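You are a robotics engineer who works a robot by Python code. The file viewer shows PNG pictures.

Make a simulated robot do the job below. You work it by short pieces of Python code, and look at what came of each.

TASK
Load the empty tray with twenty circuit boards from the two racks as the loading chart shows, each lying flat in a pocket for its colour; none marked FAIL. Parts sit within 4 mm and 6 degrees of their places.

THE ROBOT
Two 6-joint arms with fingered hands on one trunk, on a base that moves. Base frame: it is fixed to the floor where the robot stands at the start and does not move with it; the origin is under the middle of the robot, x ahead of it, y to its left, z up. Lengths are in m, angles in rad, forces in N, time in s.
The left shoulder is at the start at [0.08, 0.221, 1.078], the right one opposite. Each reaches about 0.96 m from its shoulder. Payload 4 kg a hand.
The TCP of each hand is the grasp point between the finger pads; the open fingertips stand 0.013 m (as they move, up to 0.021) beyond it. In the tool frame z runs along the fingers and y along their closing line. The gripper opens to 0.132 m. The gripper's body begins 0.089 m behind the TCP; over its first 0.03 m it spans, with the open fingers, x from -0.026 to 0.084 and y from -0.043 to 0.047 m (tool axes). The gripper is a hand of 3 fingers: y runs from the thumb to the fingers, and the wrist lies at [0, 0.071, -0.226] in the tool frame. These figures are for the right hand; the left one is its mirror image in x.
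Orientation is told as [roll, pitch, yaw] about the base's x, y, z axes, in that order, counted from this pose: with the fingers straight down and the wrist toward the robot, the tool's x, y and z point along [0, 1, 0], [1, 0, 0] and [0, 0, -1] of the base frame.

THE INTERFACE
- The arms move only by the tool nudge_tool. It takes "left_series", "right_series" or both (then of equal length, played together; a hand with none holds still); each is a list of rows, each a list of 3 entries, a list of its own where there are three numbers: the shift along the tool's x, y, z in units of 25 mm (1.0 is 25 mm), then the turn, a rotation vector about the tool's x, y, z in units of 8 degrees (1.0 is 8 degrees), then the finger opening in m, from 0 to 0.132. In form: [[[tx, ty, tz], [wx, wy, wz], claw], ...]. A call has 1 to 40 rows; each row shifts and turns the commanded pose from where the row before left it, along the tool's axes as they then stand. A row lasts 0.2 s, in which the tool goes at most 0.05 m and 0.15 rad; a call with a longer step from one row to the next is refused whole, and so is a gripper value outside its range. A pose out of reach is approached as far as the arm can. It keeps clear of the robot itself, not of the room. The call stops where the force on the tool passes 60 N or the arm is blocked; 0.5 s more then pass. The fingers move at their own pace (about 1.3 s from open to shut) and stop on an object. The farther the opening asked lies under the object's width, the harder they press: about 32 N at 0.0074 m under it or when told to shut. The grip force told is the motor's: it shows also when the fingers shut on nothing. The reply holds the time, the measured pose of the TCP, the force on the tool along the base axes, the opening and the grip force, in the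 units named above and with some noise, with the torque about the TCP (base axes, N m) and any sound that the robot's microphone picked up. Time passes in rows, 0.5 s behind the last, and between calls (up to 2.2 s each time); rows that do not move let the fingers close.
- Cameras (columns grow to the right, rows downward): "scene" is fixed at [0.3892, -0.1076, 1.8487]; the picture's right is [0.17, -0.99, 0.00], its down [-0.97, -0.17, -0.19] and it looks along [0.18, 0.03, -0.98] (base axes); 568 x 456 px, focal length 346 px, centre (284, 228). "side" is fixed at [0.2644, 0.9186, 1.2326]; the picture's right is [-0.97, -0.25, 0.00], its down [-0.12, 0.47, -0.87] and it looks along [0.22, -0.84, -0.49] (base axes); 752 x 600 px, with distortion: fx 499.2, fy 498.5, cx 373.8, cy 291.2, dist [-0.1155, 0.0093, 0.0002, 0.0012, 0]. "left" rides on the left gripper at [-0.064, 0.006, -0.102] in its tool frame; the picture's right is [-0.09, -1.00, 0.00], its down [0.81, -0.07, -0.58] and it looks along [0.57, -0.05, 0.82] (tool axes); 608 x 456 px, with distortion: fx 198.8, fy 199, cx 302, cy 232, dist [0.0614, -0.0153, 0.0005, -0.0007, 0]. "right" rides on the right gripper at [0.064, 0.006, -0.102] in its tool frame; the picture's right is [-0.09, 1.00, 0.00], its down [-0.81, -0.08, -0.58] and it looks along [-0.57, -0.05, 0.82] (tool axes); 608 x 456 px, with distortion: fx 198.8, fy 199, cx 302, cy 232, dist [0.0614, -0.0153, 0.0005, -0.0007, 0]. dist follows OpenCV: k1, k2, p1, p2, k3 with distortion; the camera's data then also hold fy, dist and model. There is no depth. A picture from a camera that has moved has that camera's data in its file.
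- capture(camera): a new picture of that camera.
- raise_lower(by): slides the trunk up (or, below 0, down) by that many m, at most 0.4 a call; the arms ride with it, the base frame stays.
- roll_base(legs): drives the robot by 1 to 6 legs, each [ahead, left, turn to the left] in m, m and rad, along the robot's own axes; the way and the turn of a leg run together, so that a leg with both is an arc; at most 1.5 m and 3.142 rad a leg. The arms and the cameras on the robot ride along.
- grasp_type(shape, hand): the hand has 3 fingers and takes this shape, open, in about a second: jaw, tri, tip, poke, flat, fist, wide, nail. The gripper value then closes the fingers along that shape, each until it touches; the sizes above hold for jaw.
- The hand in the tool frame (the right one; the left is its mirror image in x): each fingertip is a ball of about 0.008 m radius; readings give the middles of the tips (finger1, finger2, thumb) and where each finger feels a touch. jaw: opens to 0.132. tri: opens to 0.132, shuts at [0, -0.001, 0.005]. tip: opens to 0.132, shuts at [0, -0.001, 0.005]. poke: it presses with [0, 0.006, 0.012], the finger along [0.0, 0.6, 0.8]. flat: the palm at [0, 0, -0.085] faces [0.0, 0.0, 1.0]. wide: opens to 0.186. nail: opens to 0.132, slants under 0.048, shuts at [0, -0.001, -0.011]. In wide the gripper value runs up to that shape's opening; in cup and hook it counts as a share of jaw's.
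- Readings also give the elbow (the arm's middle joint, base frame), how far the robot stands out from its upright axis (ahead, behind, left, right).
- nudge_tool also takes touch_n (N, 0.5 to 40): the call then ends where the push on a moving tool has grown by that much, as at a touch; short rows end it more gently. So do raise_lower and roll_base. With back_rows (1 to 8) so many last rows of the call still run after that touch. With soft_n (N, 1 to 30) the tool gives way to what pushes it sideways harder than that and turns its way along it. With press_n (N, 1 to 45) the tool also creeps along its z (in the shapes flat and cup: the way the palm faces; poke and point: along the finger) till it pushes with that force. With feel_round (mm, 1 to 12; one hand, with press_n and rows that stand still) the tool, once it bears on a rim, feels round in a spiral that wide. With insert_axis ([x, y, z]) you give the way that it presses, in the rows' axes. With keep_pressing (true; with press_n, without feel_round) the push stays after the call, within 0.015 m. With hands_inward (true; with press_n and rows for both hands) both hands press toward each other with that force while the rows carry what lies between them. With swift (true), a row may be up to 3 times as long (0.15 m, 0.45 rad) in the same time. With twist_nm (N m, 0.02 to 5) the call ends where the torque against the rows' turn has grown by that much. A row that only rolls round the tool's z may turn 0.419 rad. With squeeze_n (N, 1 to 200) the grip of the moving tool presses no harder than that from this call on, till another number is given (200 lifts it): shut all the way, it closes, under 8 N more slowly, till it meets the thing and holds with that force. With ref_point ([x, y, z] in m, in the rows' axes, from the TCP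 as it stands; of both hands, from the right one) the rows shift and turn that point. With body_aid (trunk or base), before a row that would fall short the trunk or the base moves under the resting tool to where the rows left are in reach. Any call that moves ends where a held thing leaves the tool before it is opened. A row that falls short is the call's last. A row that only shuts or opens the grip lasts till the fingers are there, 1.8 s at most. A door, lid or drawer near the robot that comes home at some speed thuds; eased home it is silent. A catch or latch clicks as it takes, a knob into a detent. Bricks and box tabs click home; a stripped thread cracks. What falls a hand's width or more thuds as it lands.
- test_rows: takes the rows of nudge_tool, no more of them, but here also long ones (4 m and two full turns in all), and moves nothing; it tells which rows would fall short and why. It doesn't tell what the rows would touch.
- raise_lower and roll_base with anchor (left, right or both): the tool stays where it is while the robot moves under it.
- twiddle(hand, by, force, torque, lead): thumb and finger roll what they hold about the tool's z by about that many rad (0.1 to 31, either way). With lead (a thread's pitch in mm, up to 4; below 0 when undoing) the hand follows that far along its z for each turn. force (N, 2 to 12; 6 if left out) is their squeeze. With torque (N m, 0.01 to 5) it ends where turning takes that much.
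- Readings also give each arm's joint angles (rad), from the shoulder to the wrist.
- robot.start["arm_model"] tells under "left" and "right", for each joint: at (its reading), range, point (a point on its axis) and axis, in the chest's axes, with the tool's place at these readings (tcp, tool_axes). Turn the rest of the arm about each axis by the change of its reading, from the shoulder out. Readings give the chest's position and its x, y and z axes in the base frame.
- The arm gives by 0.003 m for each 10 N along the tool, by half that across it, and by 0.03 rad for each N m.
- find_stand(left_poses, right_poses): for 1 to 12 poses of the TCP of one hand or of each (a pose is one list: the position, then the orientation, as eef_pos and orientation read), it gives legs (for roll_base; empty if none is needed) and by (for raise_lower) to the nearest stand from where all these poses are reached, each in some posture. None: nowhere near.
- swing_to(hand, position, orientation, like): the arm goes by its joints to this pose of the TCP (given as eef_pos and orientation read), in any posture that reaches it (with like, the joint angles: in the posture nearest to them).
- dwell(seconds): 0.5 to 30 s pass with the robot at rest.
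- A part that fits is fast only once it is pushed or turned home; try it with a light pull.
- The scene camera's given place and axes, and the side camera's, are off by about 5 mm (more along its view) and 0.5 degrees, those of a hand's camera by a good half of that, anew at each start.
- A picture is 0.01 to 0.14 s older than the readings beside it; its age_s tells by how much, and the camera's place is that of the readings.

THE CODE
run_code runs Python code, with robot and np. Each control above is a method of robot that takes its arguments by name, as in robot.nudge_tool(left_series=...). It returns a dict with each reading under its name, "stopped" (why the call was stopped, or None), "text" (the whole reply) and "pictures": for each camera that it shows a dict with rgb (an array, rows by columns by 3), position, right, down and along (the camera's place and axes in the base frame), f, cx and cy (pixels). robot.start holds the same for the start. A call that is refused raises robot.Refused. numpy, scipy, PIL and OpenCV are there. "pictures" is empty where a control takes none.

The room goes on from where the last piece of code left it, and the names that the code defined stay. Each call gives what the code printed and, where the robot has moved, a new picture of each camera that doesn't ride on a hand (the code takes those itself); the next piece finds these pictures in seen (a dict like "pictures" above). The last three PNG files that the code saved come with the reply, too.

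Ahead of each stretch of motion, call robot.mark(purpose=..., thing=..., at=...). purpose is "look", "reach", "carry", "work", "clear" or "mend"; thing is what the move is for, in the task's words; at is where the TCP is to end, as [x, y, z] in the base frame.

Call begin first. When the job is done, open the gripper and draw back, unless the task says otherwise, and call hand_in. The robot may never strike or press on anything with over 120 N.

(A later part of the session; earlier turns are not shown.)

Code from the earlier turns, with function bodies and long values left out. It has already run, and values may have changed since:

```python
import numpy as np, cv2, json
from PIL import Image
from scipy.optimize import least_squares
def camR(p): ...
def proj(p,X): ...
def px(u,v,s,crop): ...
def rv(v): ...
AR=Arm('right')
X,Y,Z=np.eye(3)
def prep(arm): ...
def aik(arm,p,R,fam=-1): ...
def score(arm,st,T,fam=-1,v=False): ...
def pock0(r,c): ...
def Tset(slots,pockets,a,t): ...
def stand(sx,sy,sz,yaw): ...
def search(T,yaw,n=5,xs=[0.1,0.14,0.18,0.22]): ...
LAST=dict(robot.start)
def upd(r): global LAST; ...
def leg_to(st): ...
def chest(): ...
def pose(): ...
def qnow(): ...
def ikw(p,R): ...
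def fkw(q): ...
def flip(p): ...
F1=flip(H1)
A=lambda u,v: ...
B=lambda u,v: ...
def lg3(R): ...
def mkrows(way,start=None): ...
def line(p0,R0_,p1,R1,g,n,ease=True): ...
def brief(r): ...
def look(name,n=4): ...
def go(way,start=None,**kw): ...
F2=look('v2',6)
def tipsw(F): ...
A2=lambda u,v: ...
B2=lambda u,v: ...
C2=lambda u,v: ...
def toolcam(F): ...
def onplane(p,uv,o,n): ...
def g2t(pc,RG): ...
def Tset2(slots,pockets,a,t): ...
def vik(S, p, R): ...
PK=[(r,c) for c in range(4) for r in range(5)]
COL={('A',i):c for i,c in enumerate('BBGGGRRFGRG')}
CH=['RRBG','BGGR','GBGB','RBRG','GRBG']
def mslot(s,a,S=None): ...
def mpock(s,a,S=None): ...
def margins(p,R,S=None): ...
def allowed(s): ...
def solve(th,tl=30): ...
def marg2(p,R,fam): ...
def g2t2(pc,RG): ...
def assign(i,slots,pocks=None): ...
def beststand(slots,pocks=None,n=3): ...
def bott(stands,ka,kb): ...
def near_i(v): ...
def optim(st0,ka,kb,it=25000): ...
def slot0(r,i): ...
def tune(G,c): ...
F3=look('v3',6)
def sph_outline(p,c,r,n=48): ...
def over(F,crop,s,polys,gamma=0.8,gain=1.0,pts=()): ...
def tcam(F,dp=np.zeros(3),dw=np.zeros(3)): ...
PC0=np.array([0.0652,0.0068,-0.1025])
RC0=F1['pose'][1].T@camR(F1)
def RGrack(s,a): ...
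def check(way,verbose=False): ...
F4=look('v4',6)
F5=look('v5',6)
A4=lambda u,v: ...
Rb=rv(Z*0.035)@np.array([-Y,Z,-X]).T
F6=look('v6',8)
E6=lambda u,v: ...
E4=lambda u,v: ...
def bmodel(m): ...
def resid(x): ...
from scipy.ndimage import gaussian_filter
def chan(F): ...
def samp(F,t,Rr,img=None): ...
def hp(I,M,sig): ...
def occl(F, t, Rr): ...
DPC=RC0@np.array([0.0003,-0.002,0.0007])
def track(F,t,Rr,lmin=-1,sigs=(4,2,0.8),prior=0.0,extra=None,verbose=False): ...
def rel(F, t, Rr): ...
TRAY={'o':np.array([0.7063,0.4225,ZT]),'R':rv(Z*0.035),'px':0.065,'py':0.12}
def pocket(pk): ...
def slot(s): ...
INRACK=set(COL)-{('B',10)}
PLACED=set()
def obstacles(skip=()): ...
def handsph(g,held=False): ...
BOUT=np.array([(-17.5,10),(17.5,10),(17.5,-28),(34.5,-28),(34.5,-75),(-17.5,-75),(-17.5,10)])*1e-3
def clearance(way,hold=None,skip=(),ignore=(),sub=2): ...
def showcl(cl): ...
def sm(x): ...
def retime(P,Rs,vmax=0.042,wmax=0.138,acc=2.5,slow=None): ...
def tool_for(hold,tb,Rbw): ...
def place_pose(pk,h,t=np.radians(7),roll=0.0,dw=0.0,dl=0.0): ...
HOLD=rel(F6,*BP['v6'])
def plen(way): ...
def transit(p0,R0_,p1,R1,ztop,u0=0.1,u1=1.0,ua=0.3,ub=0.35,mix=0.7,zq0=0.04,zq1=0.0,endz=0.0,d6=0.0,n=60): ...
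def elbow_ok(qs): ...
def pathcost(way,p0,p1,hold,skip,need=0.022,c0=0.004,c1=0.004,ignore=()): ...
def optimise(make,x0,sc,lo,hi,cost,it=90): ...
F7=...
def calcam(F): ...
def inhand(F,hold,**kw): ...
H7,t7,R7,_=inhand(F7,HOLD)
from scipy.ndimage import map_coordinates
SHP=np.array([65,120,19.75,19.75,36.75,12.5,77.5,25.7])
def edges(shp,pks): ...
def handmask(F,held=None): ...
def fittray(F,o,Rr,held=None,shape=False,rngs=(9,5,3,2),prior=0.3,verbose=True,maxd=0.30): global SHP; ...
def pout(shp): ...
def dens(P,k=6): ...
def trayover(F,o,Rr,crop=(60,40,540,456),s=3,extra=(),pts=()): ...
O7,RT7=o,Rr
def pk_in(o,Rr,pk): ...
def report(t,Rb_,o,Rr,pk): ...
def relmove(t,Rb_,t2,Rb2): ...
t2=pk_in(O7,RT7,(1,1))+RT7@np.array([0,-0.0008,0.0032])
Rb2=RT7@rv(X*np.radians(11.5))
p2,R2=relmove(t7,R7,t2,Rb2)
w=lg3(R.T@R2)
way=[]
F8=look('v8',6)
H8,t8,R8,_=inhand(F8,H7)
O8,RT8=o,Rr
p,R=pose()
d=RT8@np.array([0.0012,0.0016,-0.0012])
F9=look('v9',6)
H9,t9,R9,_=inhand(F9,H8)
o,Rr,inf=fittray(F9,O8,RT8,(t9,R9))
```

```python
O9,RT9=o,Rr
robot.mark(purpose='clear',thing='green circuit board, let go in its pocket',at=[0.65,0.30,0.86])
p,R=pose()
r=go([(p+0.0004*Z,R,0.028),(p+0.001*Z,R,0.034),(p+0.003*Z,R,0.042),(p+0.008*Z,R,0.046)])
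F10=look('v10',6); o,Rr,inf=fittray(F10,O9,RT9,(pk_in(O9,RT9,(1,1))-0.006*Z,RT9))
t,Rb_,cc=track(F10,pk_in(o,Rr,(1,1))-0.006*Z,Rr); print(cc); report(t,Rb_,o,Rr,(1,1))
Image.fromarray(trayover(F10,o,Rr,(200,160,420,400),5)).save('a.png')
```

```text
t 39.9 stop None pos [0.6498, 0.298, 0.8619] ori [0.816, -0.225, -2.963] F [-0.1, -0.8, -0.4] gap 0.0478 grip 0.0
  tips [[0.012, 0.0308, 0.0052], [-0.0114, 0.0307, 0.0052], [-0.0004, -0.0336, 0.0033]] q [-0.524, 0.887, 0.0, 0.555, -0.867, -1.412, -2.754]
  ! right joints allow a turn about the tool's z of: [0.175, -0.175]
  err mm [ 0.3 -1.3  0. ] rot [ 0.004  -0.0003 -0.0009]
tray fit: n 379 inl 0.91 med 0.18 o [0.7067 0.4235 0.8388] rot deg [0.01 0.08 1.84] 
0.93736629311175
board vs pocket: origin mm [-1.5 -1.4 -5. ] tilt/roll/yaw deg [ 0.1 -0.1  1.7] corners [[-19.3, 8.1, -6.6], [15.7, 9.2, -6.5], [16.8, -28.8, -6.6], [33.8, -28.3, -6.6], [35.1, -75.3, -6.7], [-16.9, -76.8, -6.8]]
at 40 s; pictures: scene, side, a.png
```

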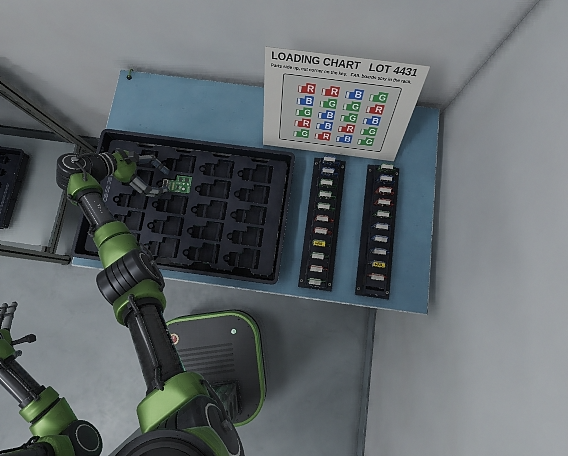

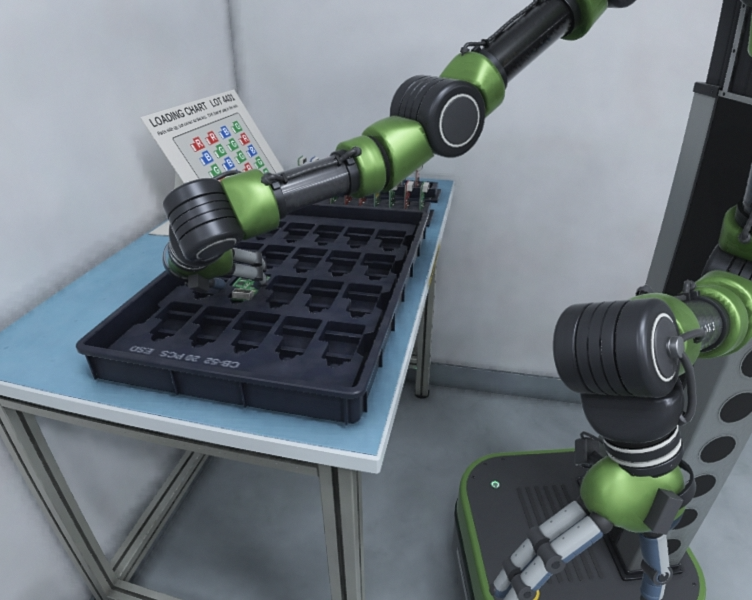

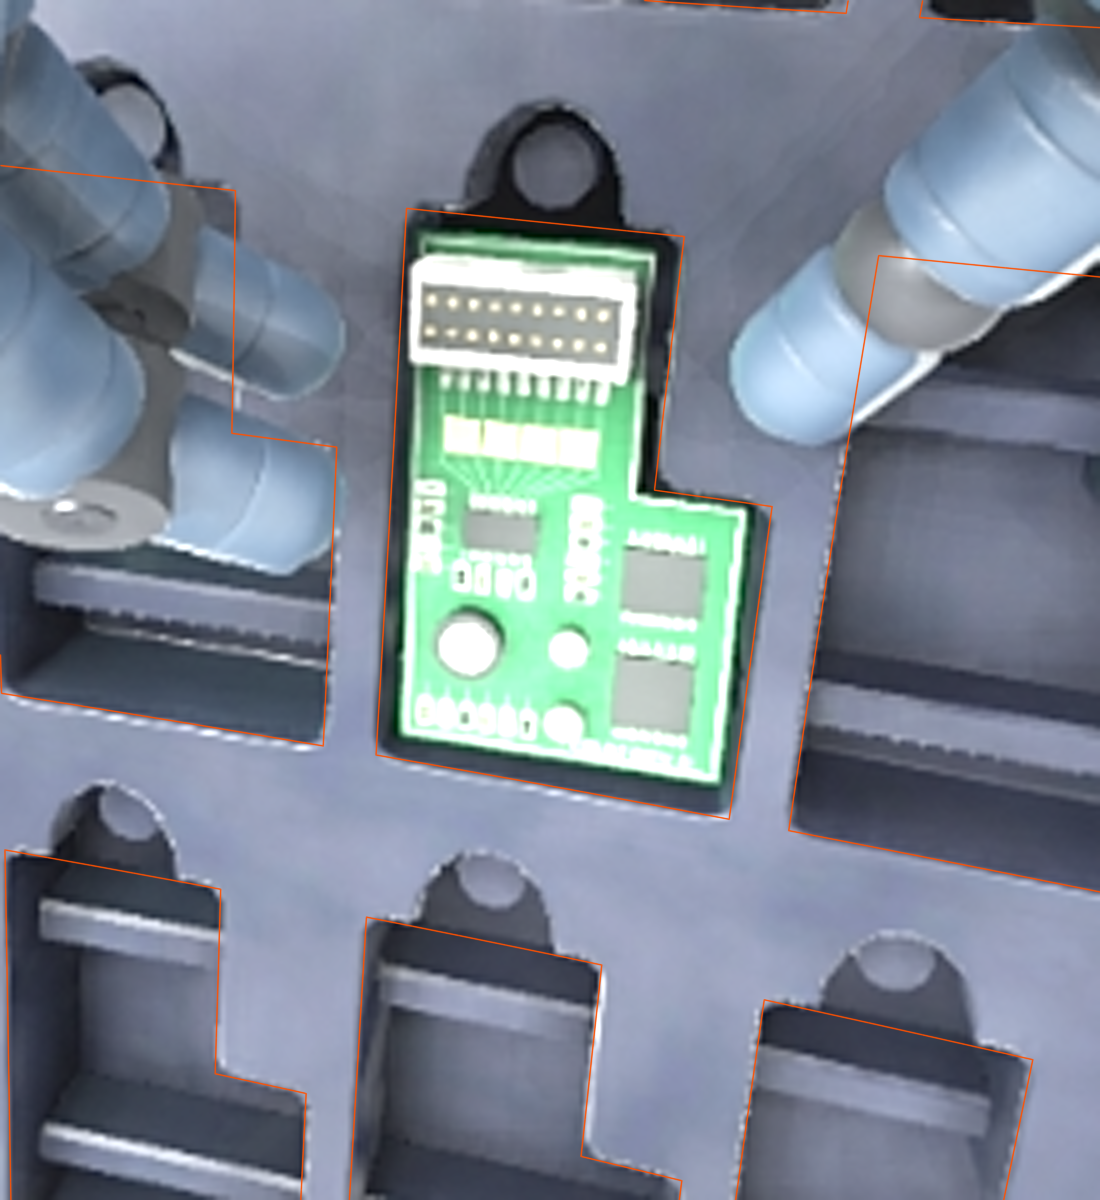

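```python
PLACED.add((1,1)); RESULT={(1,1):report(t,Rb_,o,Rr,(1,1))}
TRAY.update(o=np.array([0.7072,0.4230,0.8380]),R=rv(Z*np.radians(1.87)))
cf=np.array([-0.012,0.0224,0.006]); ct=np.array([-0.0002,-0.0186,0.004])
def hold_for(a):
    W=(ct-cf)/np.linalg.norm(ct-cf); z=Z-W*(W@Z); z/=np.linalg.norm(z); x=np.cross(-W,z)
    L=-np.cos(a)*z-np.sin(a)*x; N=-np.sin(a)*z+np.cos(a)*x
    return (cf+ct)/2-0.0066*N+0.0003*L,np.array([W,L,N]).T
h=hold_for(np.radians(37)); print(h[0],HOLD[0],np.degrees(lg3(h[1].T@HOLD[1])),np.linalg.det(h[1]))
# rack positions from the calibrated hand camera
for F in (F1,F2,F3):
  for s in (('A',10),('A',9),('B',10)):
    t0,R0_=slot(s); t,Rb_,cc=track(F,t0,R0_,-0.045,prior=1.0); print(s,(t+calcam(F)['position']-F['position']),np.degrees(lg3(Rb_@Rb.T)).round(1),round(cc,2))
def qmargin(p,R):
    q=ikw(p,R)
    if q is None: return -1
    m=AR.margin(q); return min(m.min(),(q[2]-0.25)*0.7,-q[4]-0.1,(elbow_ok([q])-0.075)*4)
def options(s,pk,As=None,ts=(4,6,8)):
    for ad in As or allowed(s):
        h=hold_for(np.radians(ad)); pg,Rg_=tool_for(h,*slot(s)); ms=min(qmargin(pg,Rg_),qmargin(pg+0.05*Z,Rg_)); out=[]
        for td in ts:
            out.append(round(min(qmargin(*tool_for(h,*place_pose(pk,hh,np.radians(td)))) for hh in (0.003,0.025)),2))
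        print(s,pk,'a',ad,'slot',round(ms,2),'pocket by tilt',dict(zip(ts,map(float,out))))
options(('B',9),(0,1),(44,47,50,53))
```

```text
board vs pocket: origin mm [-1.5 -1.4 -5. ] tilt/roll/yaw deg [ 0.1 -0.1  1.7] corners [[-19.3, 8.1, -6.6], [15.7, 9.2, -6.5], [16.8, -28.8, -6.6], [33.8, -28.3, -6.6], [35.1, -75.3, -6.7], [-16.9, -76.8, -6.8]]
[-0.0113  0.0002  0.0087] [-0.0114  0.0015  0.0078] [1.6408 0.6999 0.5992] 1.0000000000000004
('A', 10) [ 0.4361 -0.1864  0.8825] [ 0.1 -1.4  0.6] 0.83
('A', 9) [ 0.472  -0.1856  0.8832] [ 0.3 -1.5  0.6] 0.76
('B', 10) [ 0.4429 -0.3582  0.8821] [-0.1 -1.5  0.4] 0.84
('A', 10) [ 0.4361 -0.1864  0.8831] [-0.  -1.4  0.6] 0.9
('A', 9) [ 0.4716 -0.1862  0.8838] [ 0.5 -1.6  0.3] 0.89
('B', 10) [ 0.4431 -0.3587  0.882 ] [-0.1 -1.4  0.2] 0.88
('A', 10) [ 0.4378 -0.1873  0.8822] [-0.  -1.4  0.7] 0.89
('A', 9) [ 0.473  -0.1873  0.8831] [ 0.3 -1.6  0.4] 0.9
('B', 10) [ 0.4445 -0.3598  0.8816] [-0.1 -1.5  0.3] 0.88
('B', 9) (0, 1) a 44 slot 0.2 pocket by tilt {4: -1.0, 6: -1.0, 8: -1.0}
('B', 9) (0, 1) a 47 slot 0.16 pocket by tilt {4: -1.0, 6: -1.0, 8: -1.0}
('B', 9) (0, 1) a 50 slot 0.11 pocket by tilt {4: -1.0, 6: 0.07, 8: 0.18}
('B', 9) (0, 1) a 53 slot 0.06 pocket by tilt {4: 0.13, 6: 0.17, 8: 0.15}
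at 40 s; pictures: none, as the robot has not moved
```

```python
SLOTC={'A':np.array([0.4365,-0.1866,0.8828]),'B':np.array([0.4435,-0.3589,0.882])}; RYAW={'A':0.032,'B':0.036}
NAME={'R':'red','G':'green','B':'blue'}; CUR={}
def run(way,info=None,tol=0.25,**kw):
    tx=robot.test_rows(right_series=mkrows(way))['text']
    assert tx.startswith('every row'),tx
    assert info is None or info['pen']<tol,'plan not clean'
    return go(way,**kw)
def settle(way,g=None):
    p,R,g0=way[-1]; pa,Ra,_=way[-2]
    return way[:-1]+[(p+(pa-p)*0.2,R@rv(lg3(R.T@Ra)*0.2),g0),(p,R,g0),(p,R,g0)]
def bname(s): return f"{NAME[COL[s]]} circuit board in the {'left' if s[0]=='A' else 'right'} rack"
def goto_slot(s,ad,pk,td,g=0.046,dry=False,it=90):
    h=hold_for(np.radians(ad)); pg,Rg_=tool_for(h,*slot(s)); p,R=pose(); CUR.update(s=s,a=ad,pk=pk,t=td,h=h)
    assert COL[s]==CH[pk[0]][pk[1]] and pk not in PLACED and s in INRACK
    def make(x):
        w=transit(pg,Rg_,p,R,x[0],u0=x[1],ua=x[2],ub=x[3],mix=x[4],d6=x[5],endz=x[6],u1=x[7],zq0=0.025,zq1=0.0)
        return [(a,b,g) for a,b in (w[:-1][::-1]+[(pg,Rg_)])]
    way,info=optimise(make,[0.945,0.1,0.25,0.45,0.6,0.08,0.7,0.97],[0.01,0.03,0.05,0.06,0.15,0.05,0.2,0.03],[0.91,0.04,0.1,0.1,0.0,-0.1,0,0.85],[1.03,0.25,0.5,0.8,1.0,0.35,1,1],lambda w:pathcost(w,p,pg,None,(),c0=0.003,c1=CUR.get('c1',0.003),need=0.02),it)
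    if dry: return way,info
    robot.mark(purpose='reach',thing=bname(s),at=pg.round(4).tolist())
    run(settle(way),info); return see_slot()
def see_slot():
    s=CUR['s']; F=look('g%s%d'%s,4); t0,R0_=slot(s); t0=t0-(calcam(F)['position']-F['position'])
    t,Rb_,cc=track(F,t0,R0_,-0.046,prior=0.5); hb=rel(F,t,Rb_); h=CUR['h']; CUR.update(hb=hb,cc=cc)
    tw=t+calcam(F)['position']-F['position']
    print('slot',s,'cc %.2f'%cc,'board off nominal mm',((tw-slot(s)[0])*1000).round(1),'| board rel. to grip W,L,N mm',(h[1].T@(hb[0]-h[0])*1000).round(1),'deg',np.degrees(lg3(h[1].T@hb[1])).round(1))
    b=np.c_[BOUT,np.zeros(len(BOUT))]
    Image.fromarray(over(F,np.array((220,170,410,340)),4,[(proj(F,b@Rb_.T+t),(255,0,255))])).save('a.png'); return F
goto_slot(('B',9),50,(0,1),8);
```

```text
plan [0.938 0.04  0.44  0.272 0.172 0.228 0.    0.973] {'pen': 0.0, 'm': 0.115, 'dq': 0.21, 'elb': 0.161, 'n': 21, 'len': 0.699, 'cl': '10 12 18 23 29 34 39 44 49 54 39 39 38 22 24 23 26 25 16 6 6'}
t 45.6 stop None pos [0.4674, -0.3623, 0.8808] ori [-0.886, 0.189, 1.819] F [0.6, 0.1, -0.6] gap 0.0463 grip 0.0
  tips [[0.012, 0.0308, 0.0052], [-0.0114, 0.0307, 0.0052], [0.0003, -0.0319, 0.0041]] q [1.45, -0.161, 0.0, 2.032, 0.668, -0.833, -2.876]
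  ! right joints allow a turn about the tool's z of: [1.92, 0.0]
  err mm [ 1.5 -0.5  0.5] rot [ 0.0007  0.0011 -0.0004]
slot ('B', 9) cc 0.93 board off nominal mm [-0.1  0.5  3.2] | board rel. to grip W,L,N mm [-0.5 -0.2  1.7] deg [ 0.3 -0.   0. ]
at 46 s; pictures: scene, side, a.png
```

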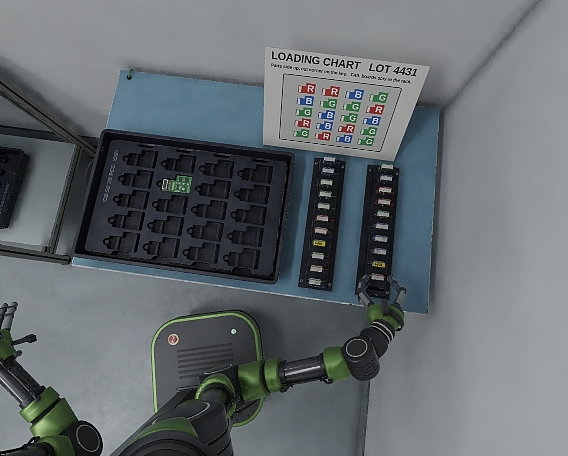

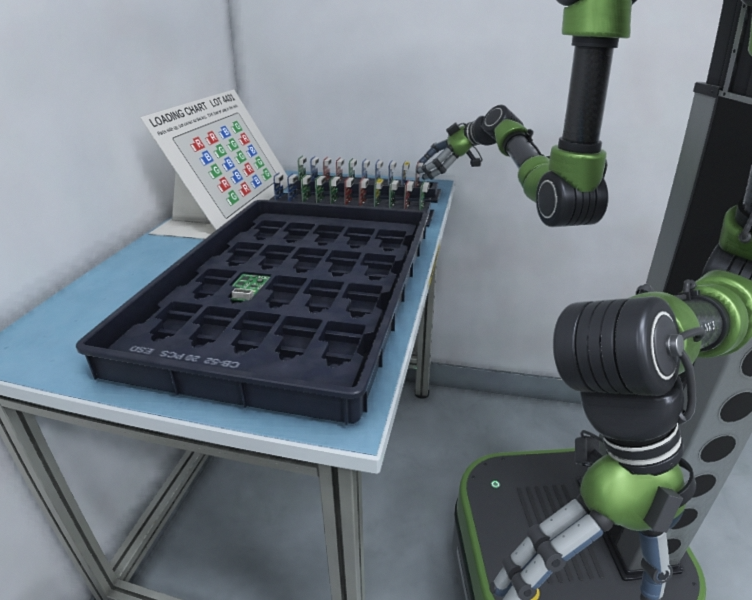

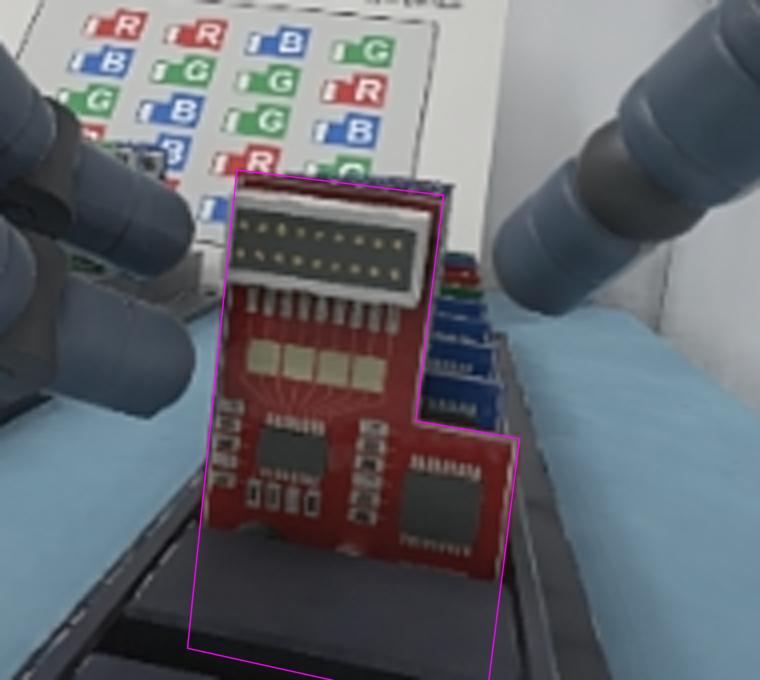

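```python
GAP=0.021
def grab():
    h,hb=CUR['h'],CUR['hb']; assert CUR['cc']>0.75
    p,R=pose(); d=R@(hb[0]-h[0]); w=R@lg3(hb[1]@h[1].T)
    assert np.linalg.norm(d)<0.007 and np.linalg.norm(w)<0.06
    w=w*(np.linalg.norm(w)>0.012); R2=rv(w)@R; p2=p+d+R@h[0]-R2@h[0]
    r=go([(p+(p2-p)*0.7,R2,0.040),(p2,R2,0.034),(p2,R2,0.029),(p2,R2,GAP)],squeeze_n=15)
    F=look('c%s%d'%CUR['s'],3); H,t,Rb_,cc=inhand(F,h,lmin=-0.046,prior=0.5); CUR.update(H=H,cc=cc); INRACK.discard(CUR['s'])
    tp=((F['tips'][1:]-H[0])@H[1]*1000)
    return cc>0.75 and r['right_gripper_force']>4 and (tp[:,2]>3.5).all() and (tp[:,2]<9.5).all() and (abs(tp[:,1])<4).all()
def droop(H,deg):
    m=(cf+ct)/2; Q=rv(H[1][:,0]*np.radians(deg)); return m+Q@(H[0]-m),Q@H[1]
def carry(hh=0.025,roll=0.0,it=90):
    s,pk,H=CUR['s'],CUR['pk'],CUR['H']; p,R=pose(); td=CUR['t']
    p1,R1=tool_for(H,*place_pose(pk,hh,np.radians(td),roll,dl=-0.0008)); Hd=droop(H,3)
    bot=np.array([[-0.0175,-0.075,0],[0.0345,-0.075,0]])@H[1].T+H[0]; b0=bot@R.T+p
    def cost(way):
        c,info=pathcost(way,p,p1,Hd,(),c0=0.008,c1=0.006,ignore=('rack'+s[0],))
        if info is None: return c,info
        pen=0; prev=(p,R)
        for w in way[:10]:
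            for f in (0.5,1):
                pp=prev[0]+(w[0]-prev[0])*f; RR=prev[1]@rv(lg3(prev[1].T@w[1])*f); b=bot@RR.T+pp-b0
                pen=max(pen,(np.hypot(b[:,0],b[:,1])-0.0008-0.7*np.maximum(b[:,2]-0.031,0)).max())
            prev=w[:2]
        info['pen']=round(info['pen']+pen*150,3); return c+pen*150,info
    make=lambda x:[(a,b,GAP) for a,b in transit(p,R,p1,R1,x[0],u0=x[1],ua=x[2],ub=x[3],mix=x[4],d6=x[5],endz=x[6],zq0=0.05)]
    way,info=optimise(make,[1.0 if s[0]=='B' else 0.965,0.09,0.28,0.33,0.6,0.12,0.1],[0.01,0.025,0.05,0.06,0.15,0.05,0.2],[0.93,0.0,0.12,0.1,0.0,-0.1,0],[1.06,0.3,0.55,0.7,1.0,0.4,1],cost,it)
    robot.mark(purpose='carry',thing=f"{NAME[COL[s]]} circuit board to its pocket (row {pk[0]+1} from the far side, column {pk[1]+1} from the left)",at=(p1-(hh-0.0035)*Z).round(4).tolist())
    run(settle(way),info); return see_tray(droop(H,4),'h')
def see_tray(H,tag,n=4):
    pk=CUR['pk']; F=look(tag+'%d%d'%pk,n); H,t,Rb_,cc=inhand(F,H)
    o,Rr,inf=fittray(F,TRAY['o'],TRAY['R'],(t,Rb_)); d,Q=report(t,Rb_,o,Rr,pk); CUR.update(H=H,cc=cc,bt=t,bR=Rb_,o=o,Rr=Rr,inf=inf,d=d,Q=Q,F=F)
    b=np.c_[BOUT,np.zeros(len(BOUT))]
    im=trayover(F,o,Rr,(140,130,480,430),3,[(proj(F,b@Rb_.T+t),(255,0,255))]); Image.fromarray(im).save('b.png' if tag=='h' else 'c.png'); return F
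if grab(): carry()
```

```text
t 47.7 stop None pos [0.4662, -0.3618, 0.8821] ori [-0.888, 0.191, 1.819] F [1.7, -1.4, 1.7] gap 0.0243 grip 14.8
  tips [[0.0124, 0.0097, 0.0023], [-0.0118, 0.0232, 0.004], [0.0, -0.0181, 0.0018]] q [1.454, -0.164, 0.0, 2.037, 0.674, -0.834, -2.882]
  ! right_mean force: [0.84, -0.78, 0.53]
  ! right_touch: [-, [-0.0103, 0.0174, 0.0051], [-0.0018, -0.0108, 0.0034]]
  ! right joints allow a turn about the tool's z of: [1.745, 0.0]
  err mm [0.5 0.1 1.6] rot [-0.0015 -0.0024  0.0004]
in hand: cc 0.91 shift mm [-1.4 -0.1  1.8] turn deg [ 1.6 -1.1  1. ] tips [[-20.5, 1.4, 7.0], [22.5, 0.8, 6.3]]
plan [ 1.06   0.219  0.12   0.589  0.739 -0.1    1.   ] {'pen': np.float64(10.624), 'm': 0.0, 'dq': 0.18, 'elb': 0.163, 'n': 27, 'len': 0.994, 'cl': '22 18 16 33 71 91 92 92 93 87 79 78 83 94 101 111 124 126 121 113 103 90 76 58 37 25 9'}
Traceback (most recent call last):
  File "code53", line 37, in <module>
    if grab(): carry()
               ~~~~~^^
  File "code53", line 31, in carry
    run(settle(way),info); return see_tray(droop(H,4),'h')
    ~~~^^^^^^^^^^^^^^^^^^
  File "code52", line 7, in run
    assert info is None or info['pen']<tol,'plan not clean'
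           ^^^^^^^^^^^^^^^^^^^^^^^^^^^^^^^
AssertionError: plan not clean
at 48 s; pictures: scene, side
```

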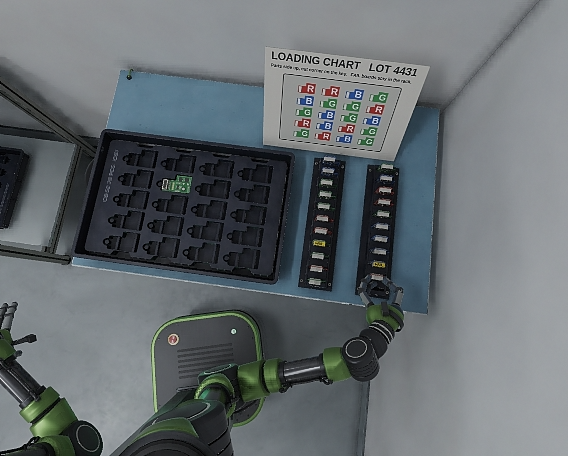

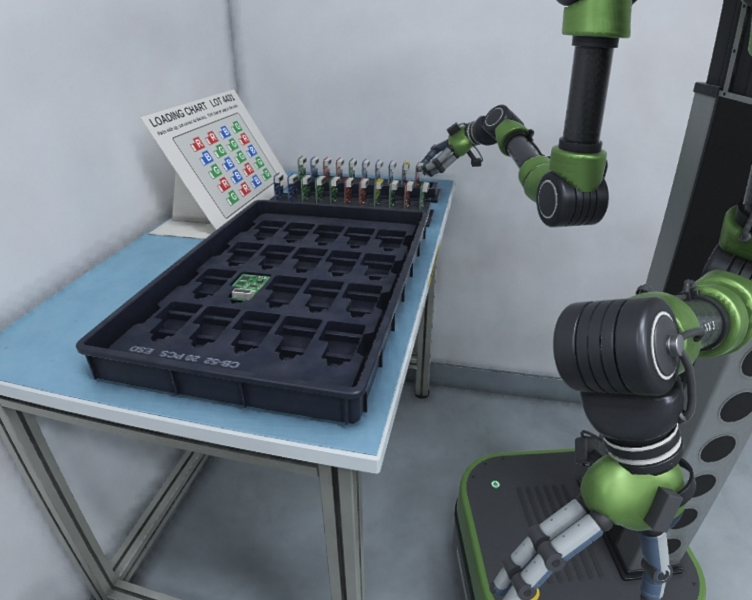

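```python
def carry(hh=0.025,roll=0.0,it=100):
    s,pk,H=CUR['s'],CUR['pk'],CUR['H']; p,R=pose(); td=CUR['t']
    p1,R1=tool_for(H,*place_pose(pk,hh,np.radians(td),roll,dl=-0.0008)); Hd=droop(H,3)
    bot=np.array([[-0.0175,-0.075,0],[0.0345,-0.075,0]])@H[1].T+H[0]; b0=bot@R.T+p
    def cost(way):
        c,info=pathcost(way,p,p1,Hd,(),c0=0.008,c1=0.006,ignore=('rack'+s[0],))
        if info is None: return c,info
        pen=0; prev=(p,R)
        for w in way[:7]:
            for f in (0.33,0.66,1):
                pp=prev[0]+(w[0]-prev[0])*f; RR=prev[1]@rv(lg3(prev[1].T@w[1])*f); b=bot@RR.T+pp-b0
                if b[:,2].min()<0.045: pen=max(pen,(np.hypot(b[:,0],b[:,1])-0.001-1.0*np.maximum(b[:,2]-0.032,0)).max())
            prev=w[:2]
        info['pen']=round(float(info['pen']+pen*150),3); return c+pen*150,info
    make=lambda x:[(a,b,GAP) for a,b in transit(p,R,p1,R1,x[0],u0=x[1],ua=x[2],ub=x[3],mix=x[4],d6=x[5],endz=x[6],zq0=0.05)]
    way,info=optimise(make,[1.0 if s[0]=='B' else 0.965,0.09,0.28,0.33,0.6,0.12,0.1],[0.01,0.025,0.05,0.06,0.15,0.05,0.2],[0.93,0.0,0.12,0.1,0.0,-0.1,0],[1.06,0.3,0.55,0.7,1.0,0.4,1],cost,it)
    robot.mark(purpose='carry',thing=f"{NAME[COL[s]]} circuit board to its pocket (row {pk[0]+1} from the far side, column {pk[1]+1} from the left)",at=(p1-(hh-0.0035)*Z).round(4).tolist())
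    run(settle(way),info); return see_tray(droop(H,4),'h')
p1,R1=tool_for(CUR['H'],*place_pose((0,1),0.025,np.radians(8))); print(qmargin(p1,R1),qmargin(p1-0.022*Z,R1),ikw(p1-0.022*Z,R1))
carry();
```

```text
0.08195265081537038 -1 None
plan [1.011 0.072 0.35  0.318 0.284 0.391 0.146] {'pen': 0.0, 'm': 0.167, 'dq': 0.22, 'elb': 0.163, 'n': 24, 'len': 0.802, 'cl': '22 18 9 16 31 51 42 30 27 31 45 36 34 47 45 40 36 32 28 25 21 17 13 9'}
t 54.3 stop None pos [0.7145, 0.2999, 0.8753] ori [0.554, -0.213, -2.912] F [0.3, 0.2, -0.6] gap 0.0232 grip 9.6
  tips [[0.0122, 0.012, 0.0026], [-0.0118, 0.0232, 0.004], [-0.0002, -0.018, 0.003]] q [-0.396, 0.983, 0.0, 0.508, -0.66, -1.243, -2.791]
  ! right_touch: [-, [-0.0099, 0.0182, 0.0055], [-0.0018, -0.0127, 0.0049]]
  ! right joints allow a turn about the tool's z of: [0.175, -0.175]
  err mm [-2.   0.   0.7] rot [ 0.0014  0.0001 -0.0007]
in hand: cc 0.93 shift mm [ 0.4 -0.8 -2. ] turn deg [-2.   0.5 -1. ] tips [[-21.0, 1.6, 8.8], [21.8, 1.1, 7.5]]
tray fit: n 250 inl 0.84 med 0.20 o [0.7064 0.4226 0.8381] rot deg [0.   0.38 1.97] 
board vs pocket: origin mm [-1.2 -1.1 22. ] tilt/roll/yaw deg [10.3  0.2 -0.9] corners [[-18.5, 9.3, 22.2], [16.5, 8.8, 22.1], [15.8, -28.6, 15.3], [32.8, -28.9, 15.2], [32.1, -75.1, 6.9], [-19.9, -74.3, 7.1]]
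at 54 s; pictures: scene, side, b.png
```

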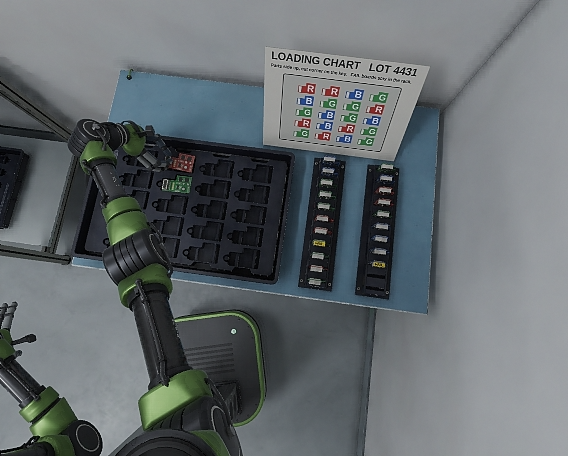

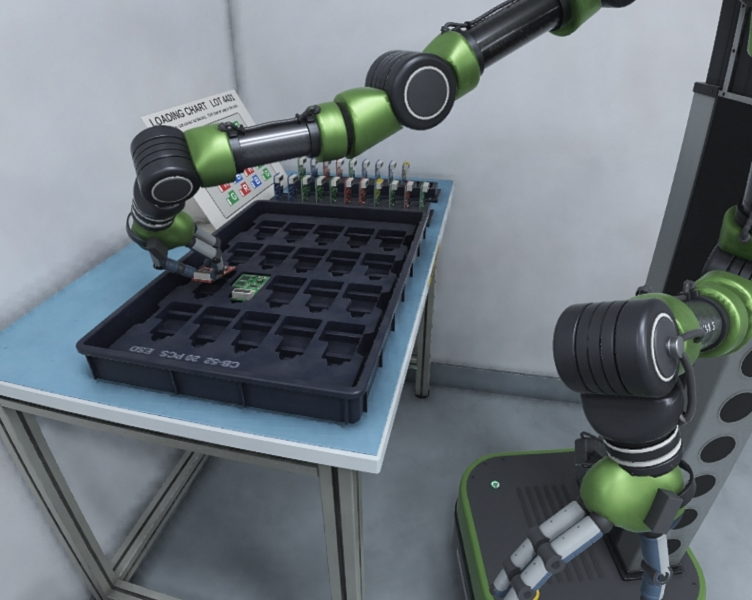

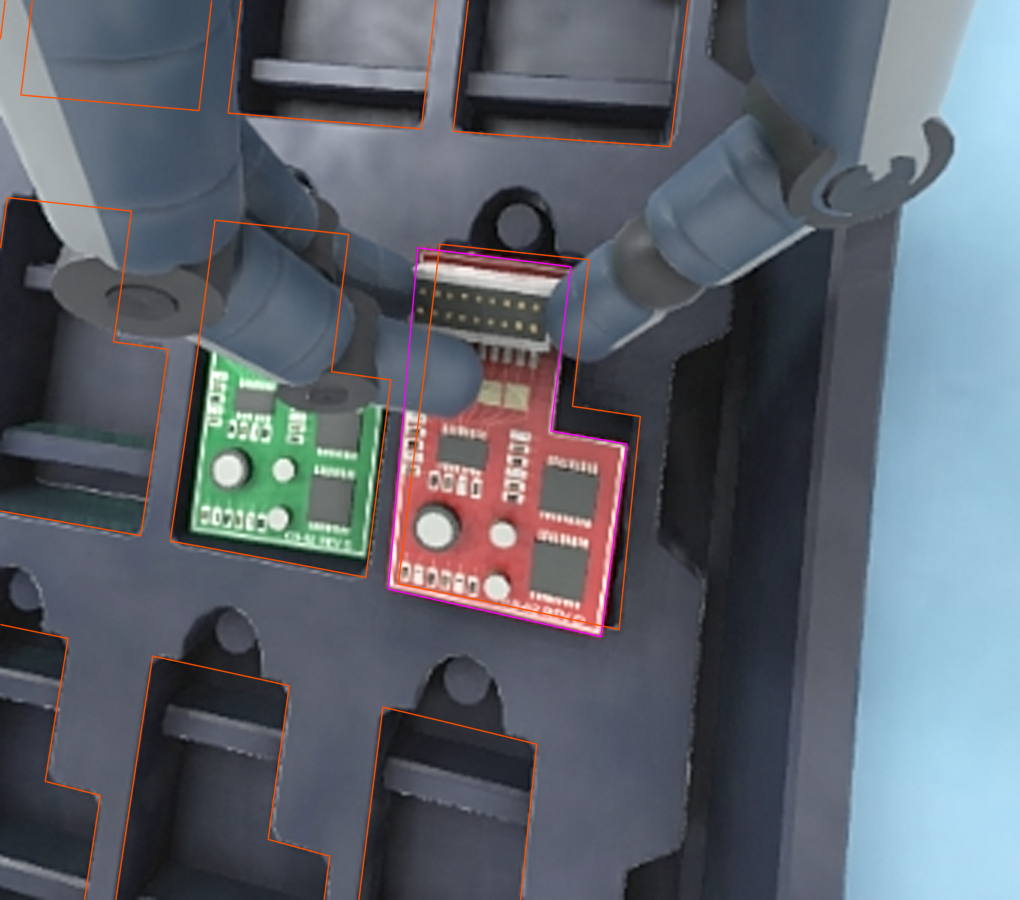

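```python
def tool_in_pic(F):
    Q=camR(F)@RC0.T; return F['position']-Q@(PC0+DPC),Q
def tipheights(F,o,Rr):
    p,R=tool_in_pic(F); return (np.array([cf,ct])@R.T+p-o)@Rr[:,2]
print('touch heights',tipheights(F9,O9,RT9),tipheights(F8,O8,RT8))
HT=tipheights(F9,O9,RT9).min()+0.0005
def lower(dt=0.0,roll=0.0,extra=0.0,dw=0.0004,dl=-0.0003,dry=False):
    F,o,Rr,t,Rb_,pk=[CUR[k] for k in('F','o','Rr','bt','bR','pk')]; assert CUR['cc']>0.75 and CUR['inf'][1]>0.6 and CUR['inf'][0]>60
    tilt=lg3(Rr.T@Rb_)[0]+np.radians(dt); Rb2=Rr@rv(Y*roll)@rv(X*tilt); dR=Rb2@Rb_.T
    pp,Rp=tool_in_pic(F); tips=np.array([cf,ct])@Rp.T+pp; m=tips.mean(0)
    # where the board's origin will be, seen from the pinch, once the rib has turned it back to about 7 degrees
    mb=Rb_.T@(m-t); Rfin=Rr@rv(Y*roll)@rv(X*min(tilt,np.radians(7)))
    m2=pk_in(o,Rr,pk)+Rr@np.array([dw,dl,0])+Rfin@mb
    m2+=Rr[:,2]*(HT+extra-(((tips-m)@dR.T+m2-o)@Rr[:,2]).min())
    p,R=pose(); p2,R2=p+(m2+dR@(pp-m)-pp),dR@R; w=lg3(R.T@R2); way=[]; print('move mm',((p2-p)*1000).round(1),'turn',np.degrees(lg3(dR)).round(1))
    assert np.linalg.norm((p2-p)[:2])<0.009 and -0.04<p2[2]-p[2]<0
    for s_,sz in zip([0.7,1,1,1,1],[0.18,0.5,0.8,0.96,1]):
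        q=p+(p2-p)*s_; q[2]=p[2]+(p2[2]-p[2])*sz; way.append((q,R@rv(w*s_),GAP))
    mg,_=check(way,True)
    if dry: return way
    assert mg>0.05
    run(way); return see_tray(CUR['H'],'l')
def inpocket():
    d,Q=CUR['d'],CUR['Q']; c=(np.c_[BOUT,np.full(len(BOUT),-0.0016)][:6]@Q.T)*1000+d
    gaps=[c[0,0]+SHP[2],c[5,0]+SHP[2],SHP[3]-c[1,0],SHP[3]-c[2,0],SHP[4]-c[3,0],SHP[4]-c[4,0],SHP[5]-c[:2,1].max(),-SHP[7]-c[2:4,1].max(),c[4:,1].min()+SHP[6]]
    print('gaps mm',np.round(gaps,1)); return min(gaps)>0.5 and c[4:,2].max()<-3
def release(d=np.zeros(3),g=0.046,side=0.0):
    pk=CUR['pk']; p,R=pose(); Rr=CUR['Rr']; p=p+Rr@d; sx=Rr[:,0]*side
    robot.mark(purpose='clear',thing=f"{NAME[COL[CUR['s']]]} circuit board, let go in its pocket",at=(p+0.008*Z).round(4).tolist())
    way=([(p,R,GAP)] if np.linalg.norm(d)>0 else [])+[(p+0.0002*Z+0.3*sx,R,0.028),(p+0.0008*Z+0.6*sx,R,0.034),(p+0.004*Z+sx,R,min(g,0.041)),(p+0.01*Z+sx,R,g)]
    run(way); PLACED.add(pk); return seated(pk)
def seated(pk,F=None):
    F=F or look('r%d%d'%pk,4); o,Rr,inf=fittray(F,TRAY['o'],TRAY['R'],(pocket(pk)[0]-0.005*Z,TRAY['R']))
    t,Rb_,cc=track(F,pk_in(o,Rr,pk)-0.005*Z,Rr); d,Q=report(t,Rb_,o,Rr,pk); a=np.degrees(lg3(Q)); RESULT[pk]=(d,Q)
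    good=cc>0.7 and abs(a[:2]).max()<1.3 and d[2]<-3.5 and np.hypot(d[0],d[1])<3.2 and abs(a[2])<4
    print('SEATED' if good else 'NOT SEATED?',pk,'cc %.2f'%cc); Image.fromarray(trayover(F,o,Rr,(170,140,450,420),3)).save('c.png'); return good
lower(dt=3,dry=True); lower(dt=3)
print(inpocket())
```

```text
touch heights [0.0092 0.0099] [0.0092 0.01  ]
move mm [  1.4   1.  -19. ] turn [ 3.  -0.2  0.9]
n 5 margins [1.48 1.21 0.49 2.24 0.76 0.19] q5max -1.19 dq 0.07 elbow z 1.129 x 0.398
move mm [  1.4   1.  -19. ] turn [ 3.  -0.2  0.9]
n 5 margins [1.48 1.21 0.49 2.24 0.76 0.19] q5max -1.19 dq 0.07 elbow z 1.129 x 0.398
t 55.9 stop None pos [0.715, 0.3018, 0.8561] ori [0.509, -0.198, -2.885] F [-0.7, -0.1, 1.9] gap 0.0227 grip 6.6
  tips [[0.0115, 0.0139, 0.0027], [-0.0128, 0.0239, 0.006], [-0.0005, -0.0182, 0.0041]] q [-0.387, 0.951, 0.0, 0.531, -0.627, -1.196, -2.787]
  ! right_touch: [-, [-0.0103, 0.0173, 0.005], [-0.0028, -0.0139, 0.0051]]
  ! right joints allow a turn about the tool's z of: [0.175, -0.175]
  err mm [-0.9  0.9 -0.2] rot [-0.0062 -0.0009  0.0023]
in hand: cc 0.93 shift mm [ 0.2 -1.  -0. ] turn deg [-6.   0.1  0.1] tips [[-22.3, 1.1, 7.1], [21.6, 0.8, 6.6]]
tray fit: n 287 inl 0.85 med 0.18 o [0.7079 0.422  0.8382] rot deg [-0.03  0.29  1.96] 
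board vs pocket: origin mm [-0.9  1.1  3.4] tilt/roll/yaw deg [7.1 0.2 0.1] corners [[-18.4, 11.1, 3.1], [16.6, 11.2, 2.9], [16.6, -26.5, -1.7], [33.6, -26.4, -1.8], [33.7, -73.1, -7.6], [-18.3, -73.2, -7.3]]
gaps mm [1.4 1.6 3.3 3.3 3.2 3.1 1.  1.  4. ]
True
at 56 s; pictures: scene, side, c.png
```

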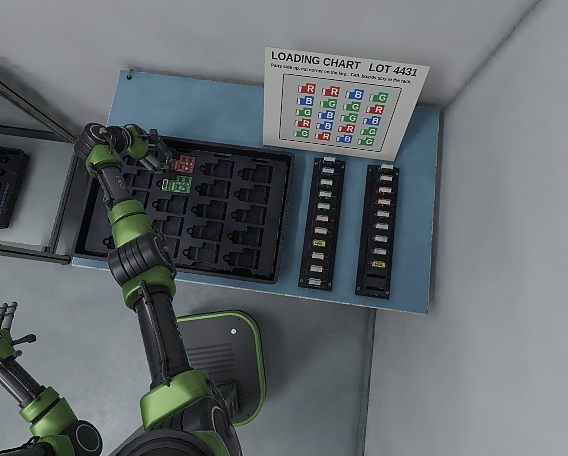

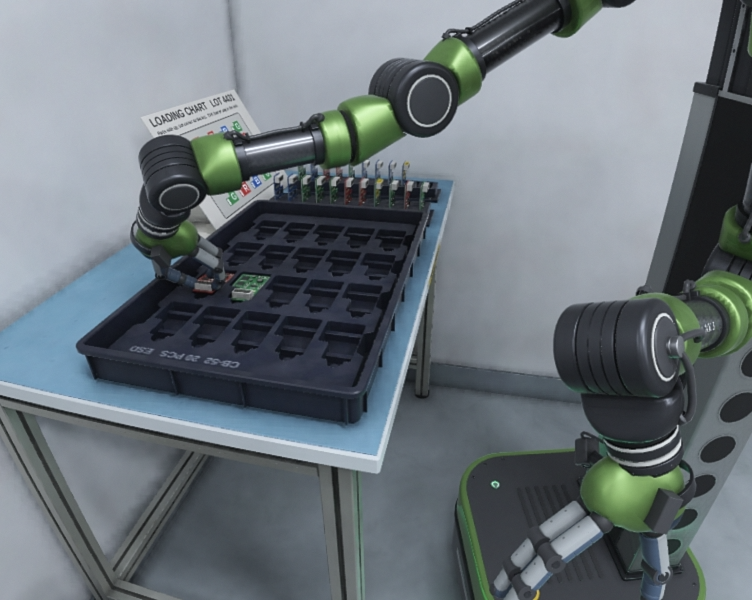

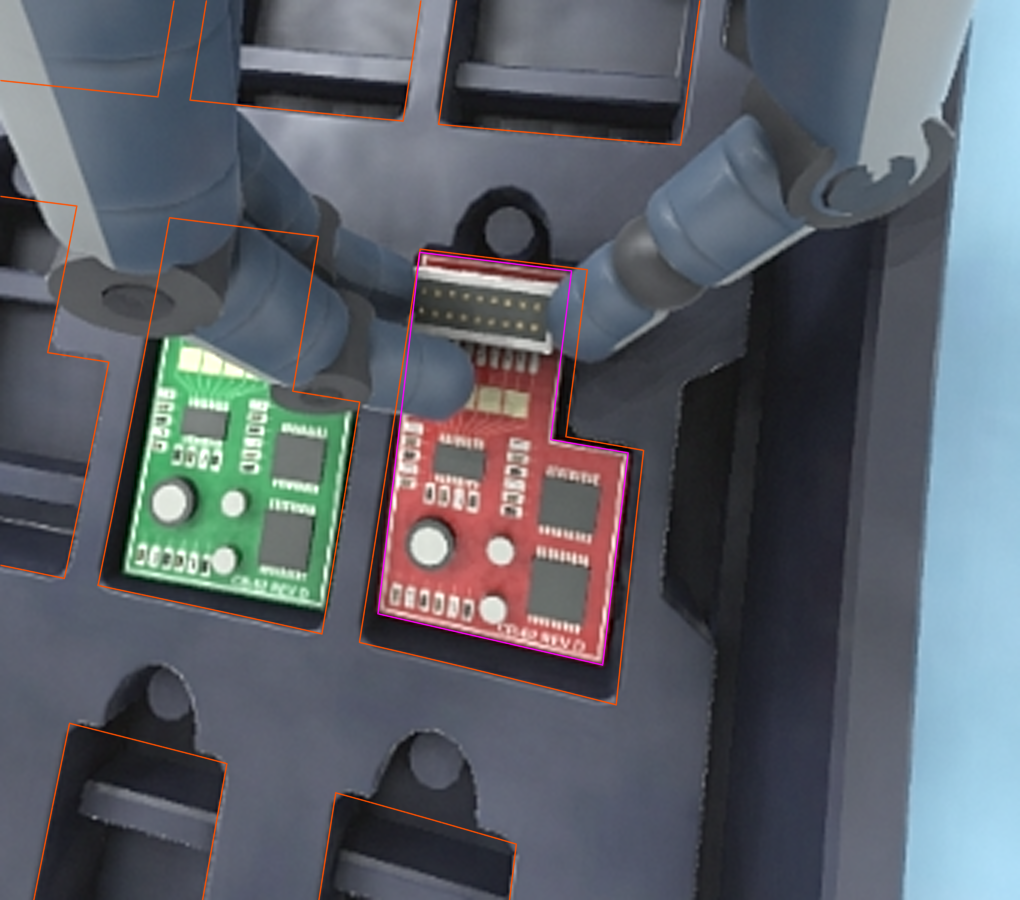

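```python
HT+=0.0004
print(release(np.array([0.0011,-0.0012,0.0004])))
options(('B',7),(3,1),(58,60,63,66))
```

```text
t 58.2 stop None pos [0.7166, 0.3008, 0.865] ori [0.504, -0.2, -2.886] F [0.4, -0.1, -0.1] gap 0.0458 grip 0.0
  tips [[0.0128, 0.031, 0.0047], [-0.0124, 0.0311, 0.0046], [0.001, -0.0332, 0.0041]] q [-0.384, 0.939, 0.0, 0.585, -0.616, -1.227, -2.817]
  ! right joints allow a turn about the tool's z of: [0.175, 0.0]
  err mm [ 0.5  0.2 -1.5] rot [ 0.0042  0.0032 -0.002 ]
tray fit: n 275 inl 0.84 med 0.20 o [0.7058 0.4218 0.8378] rot deg [-0.    0.26  1.9 ] 
board vs pocket: origin mm [-0.8 -0.5 -5. ] tilt/roll/yaw deg [0.  0.2 1.7] corners [[-18.5, 9.0, -6.5], [16.4, 10.0, -6.7], [17.6, -28.0, -6.7], [34.6, -27.5, -6.8], [35.9, -74.4, -6.8], [-16.0, -76.0, -6.6]]
SEATED (0, 1) cc 0.92
True
('B', 7) (3, 1) a 58 slot 0.18 pocket by tilt {4: 0.14, 6: 0.15, 8: 0.15}
('B', 7) (3, 1) a 60 slot 0.13 pocket by tilt {4: 0.15, 6: 0.15, 8: 0.16}
('B', 7) (3, 1) a 63 slot 0.04 pocket by tilt {4: 0.16, 6: 0.16, 8: 0.17}
('B', 7) (3, 1) a 66 slot -0.06 pocket by tilt {4: 0.17, 6: 0.17, 8: 0.18}
at 58 s; pictures: scene, side, c.png
```

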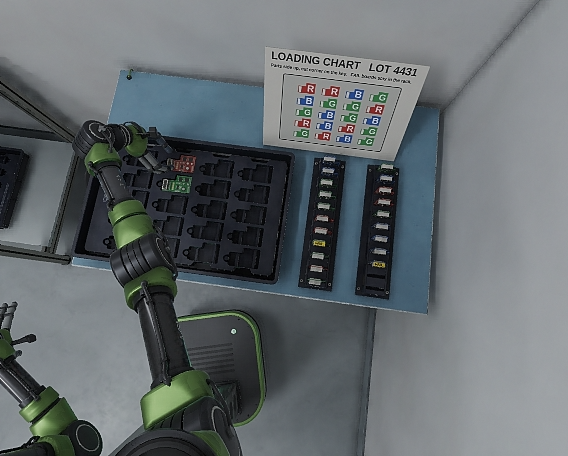

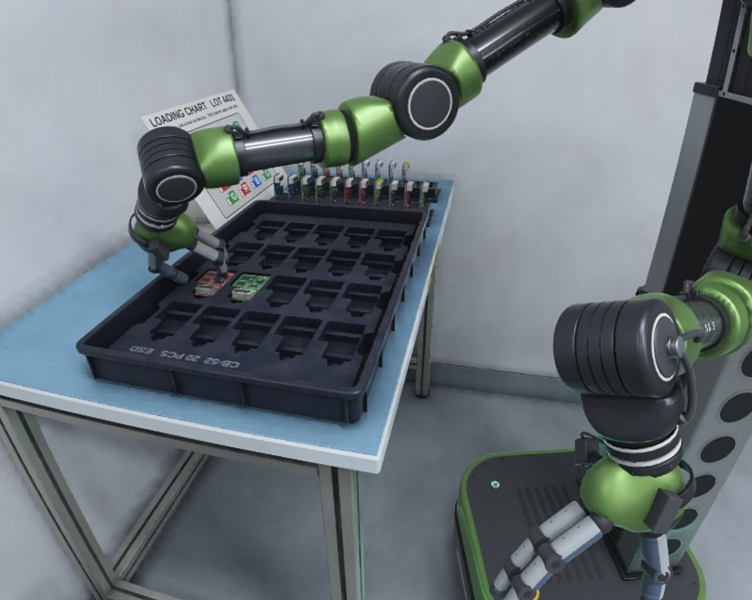

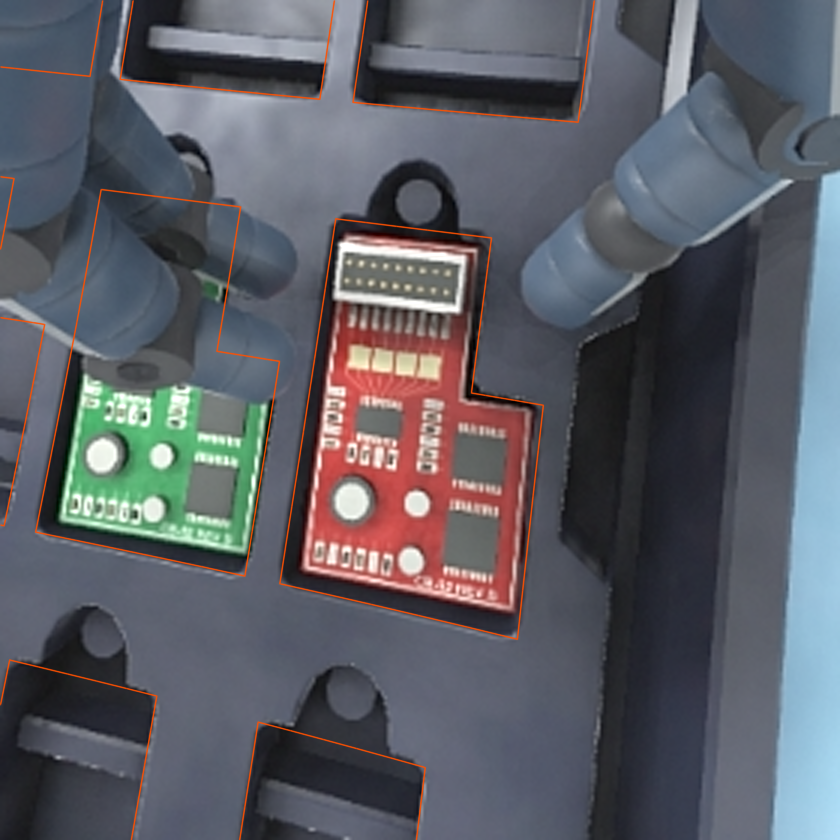

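```python
for F,uv in ((F6,px(262,403,5,(200,180))),(F5,A4(245,545)),(F4,A4(35,550)),(F2,C2(556,668))):
    print(F['tips'][0],onplane(tcam(F,DPC),uv,[0.0124+0.0095,0,0],X))
def hold_for(a,skew=0.0,n0=0.0066):
    W=(ct-cf)/np.linalg.norm(ct-cf); z=Z-W*(W@Z); z/=np.linalg.norm(z); x=np.cross(-W,z)
    L=-np.cos(a)*z-np.sin(a)*x; N=-np.sin(a)*z+np.cos(a)*x; B=np.array([W,L,N]).T@rv(Y*skew)
    return (cf+ct)/2-n0*B[:,2]+0.0003*L,B
for ad in (58,62):
  for sk in (0,4,6,8):
    h=hold_for(np.radians(ad),np.radians(sk)); out=[]
    for f1 in (0.022,0.018,0.014,0.010):
        tip=np.array([0.0124,f1,0.0018+0.1*f1]); dip=np.array([0.0124,0.0205+0.75*f1,-0.0085-0.15*f1]); pip=np.array([0.0124,0.05+0.16*f1,-0.044])
        k=np.linspace(0,1,12)[:,None]; P=np.vstack([tip+(dip-tip)*k,dip+(pip-dip)*k]); r=np.r_[np.linspace(8,9,12),np.linspace(9.5,10.5,12)]
        B=(P-h[0])@h[1]*1000; d1=np.linalg.norm(np.maximum(np.abs(B-[0,-32,35.2])-[17.5,42,0.8],0),axis=1)-r; out.append(round(float(d1.min()),1))
    pg,Rg_=tool_for(h,*slot(('B',7))); print(ad,sk,'clearance for spare tip y 22,18,14,10:',out,'joint margin',round(qmargin(pg,Rg_),2))
```

```text
[0.012  0.0112 0.0027] [[ 0.0219  0.0272 -0.017 ]]
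[0.0121 0.0102 0.0021] [[ 0.0219  0.028  -0.017 ]]
[0.0122 0.0305 0.0048] [[ 0.0219  0.0428 -0.0194]]
[0.0124 0.0302 0.0032] [[ 0.0219  0.0453 -0.0178]]
58 0 clearance for spare tip y 22,18,14,10: [-2.1, -4.1, -5.6, -7.5] joint margin 0.18
58 4 clearance for spare tip y 22,18,14,10: [0.2, -1.8, -3.5, -5.2] joint margin 0.34
58 6 clearance for spare tip y 22,18,14,10: [1.3, -0.7, -2.4, -4.0] joint margin 0.35
58 8 clearance for spare tip y 22,18,14,10: [2.4, 0.5, -1.3, -2.9] joint margin 0.33
62 0 clearance for spare tip y 22,18,14,10: [-1.4, -3.3, -5.0, -6.8] joint margin 0.08
62 4 clearance for spare tip y 22,18,14,10: [0.8, -1.1, -2.7, -4.6] joint margin 0.23
62 6 clearance for spare tip y 22,18,14,10: [2.0, 0.0, -1.6, -3.5] joint margin 0.32
62 8 clearance for spare tip y 22,18,14,10: [3.1, 1.1, -0.6, -2.4] joint margin 0.31
at 58 s; pictures: none, as the robot has not moved
```

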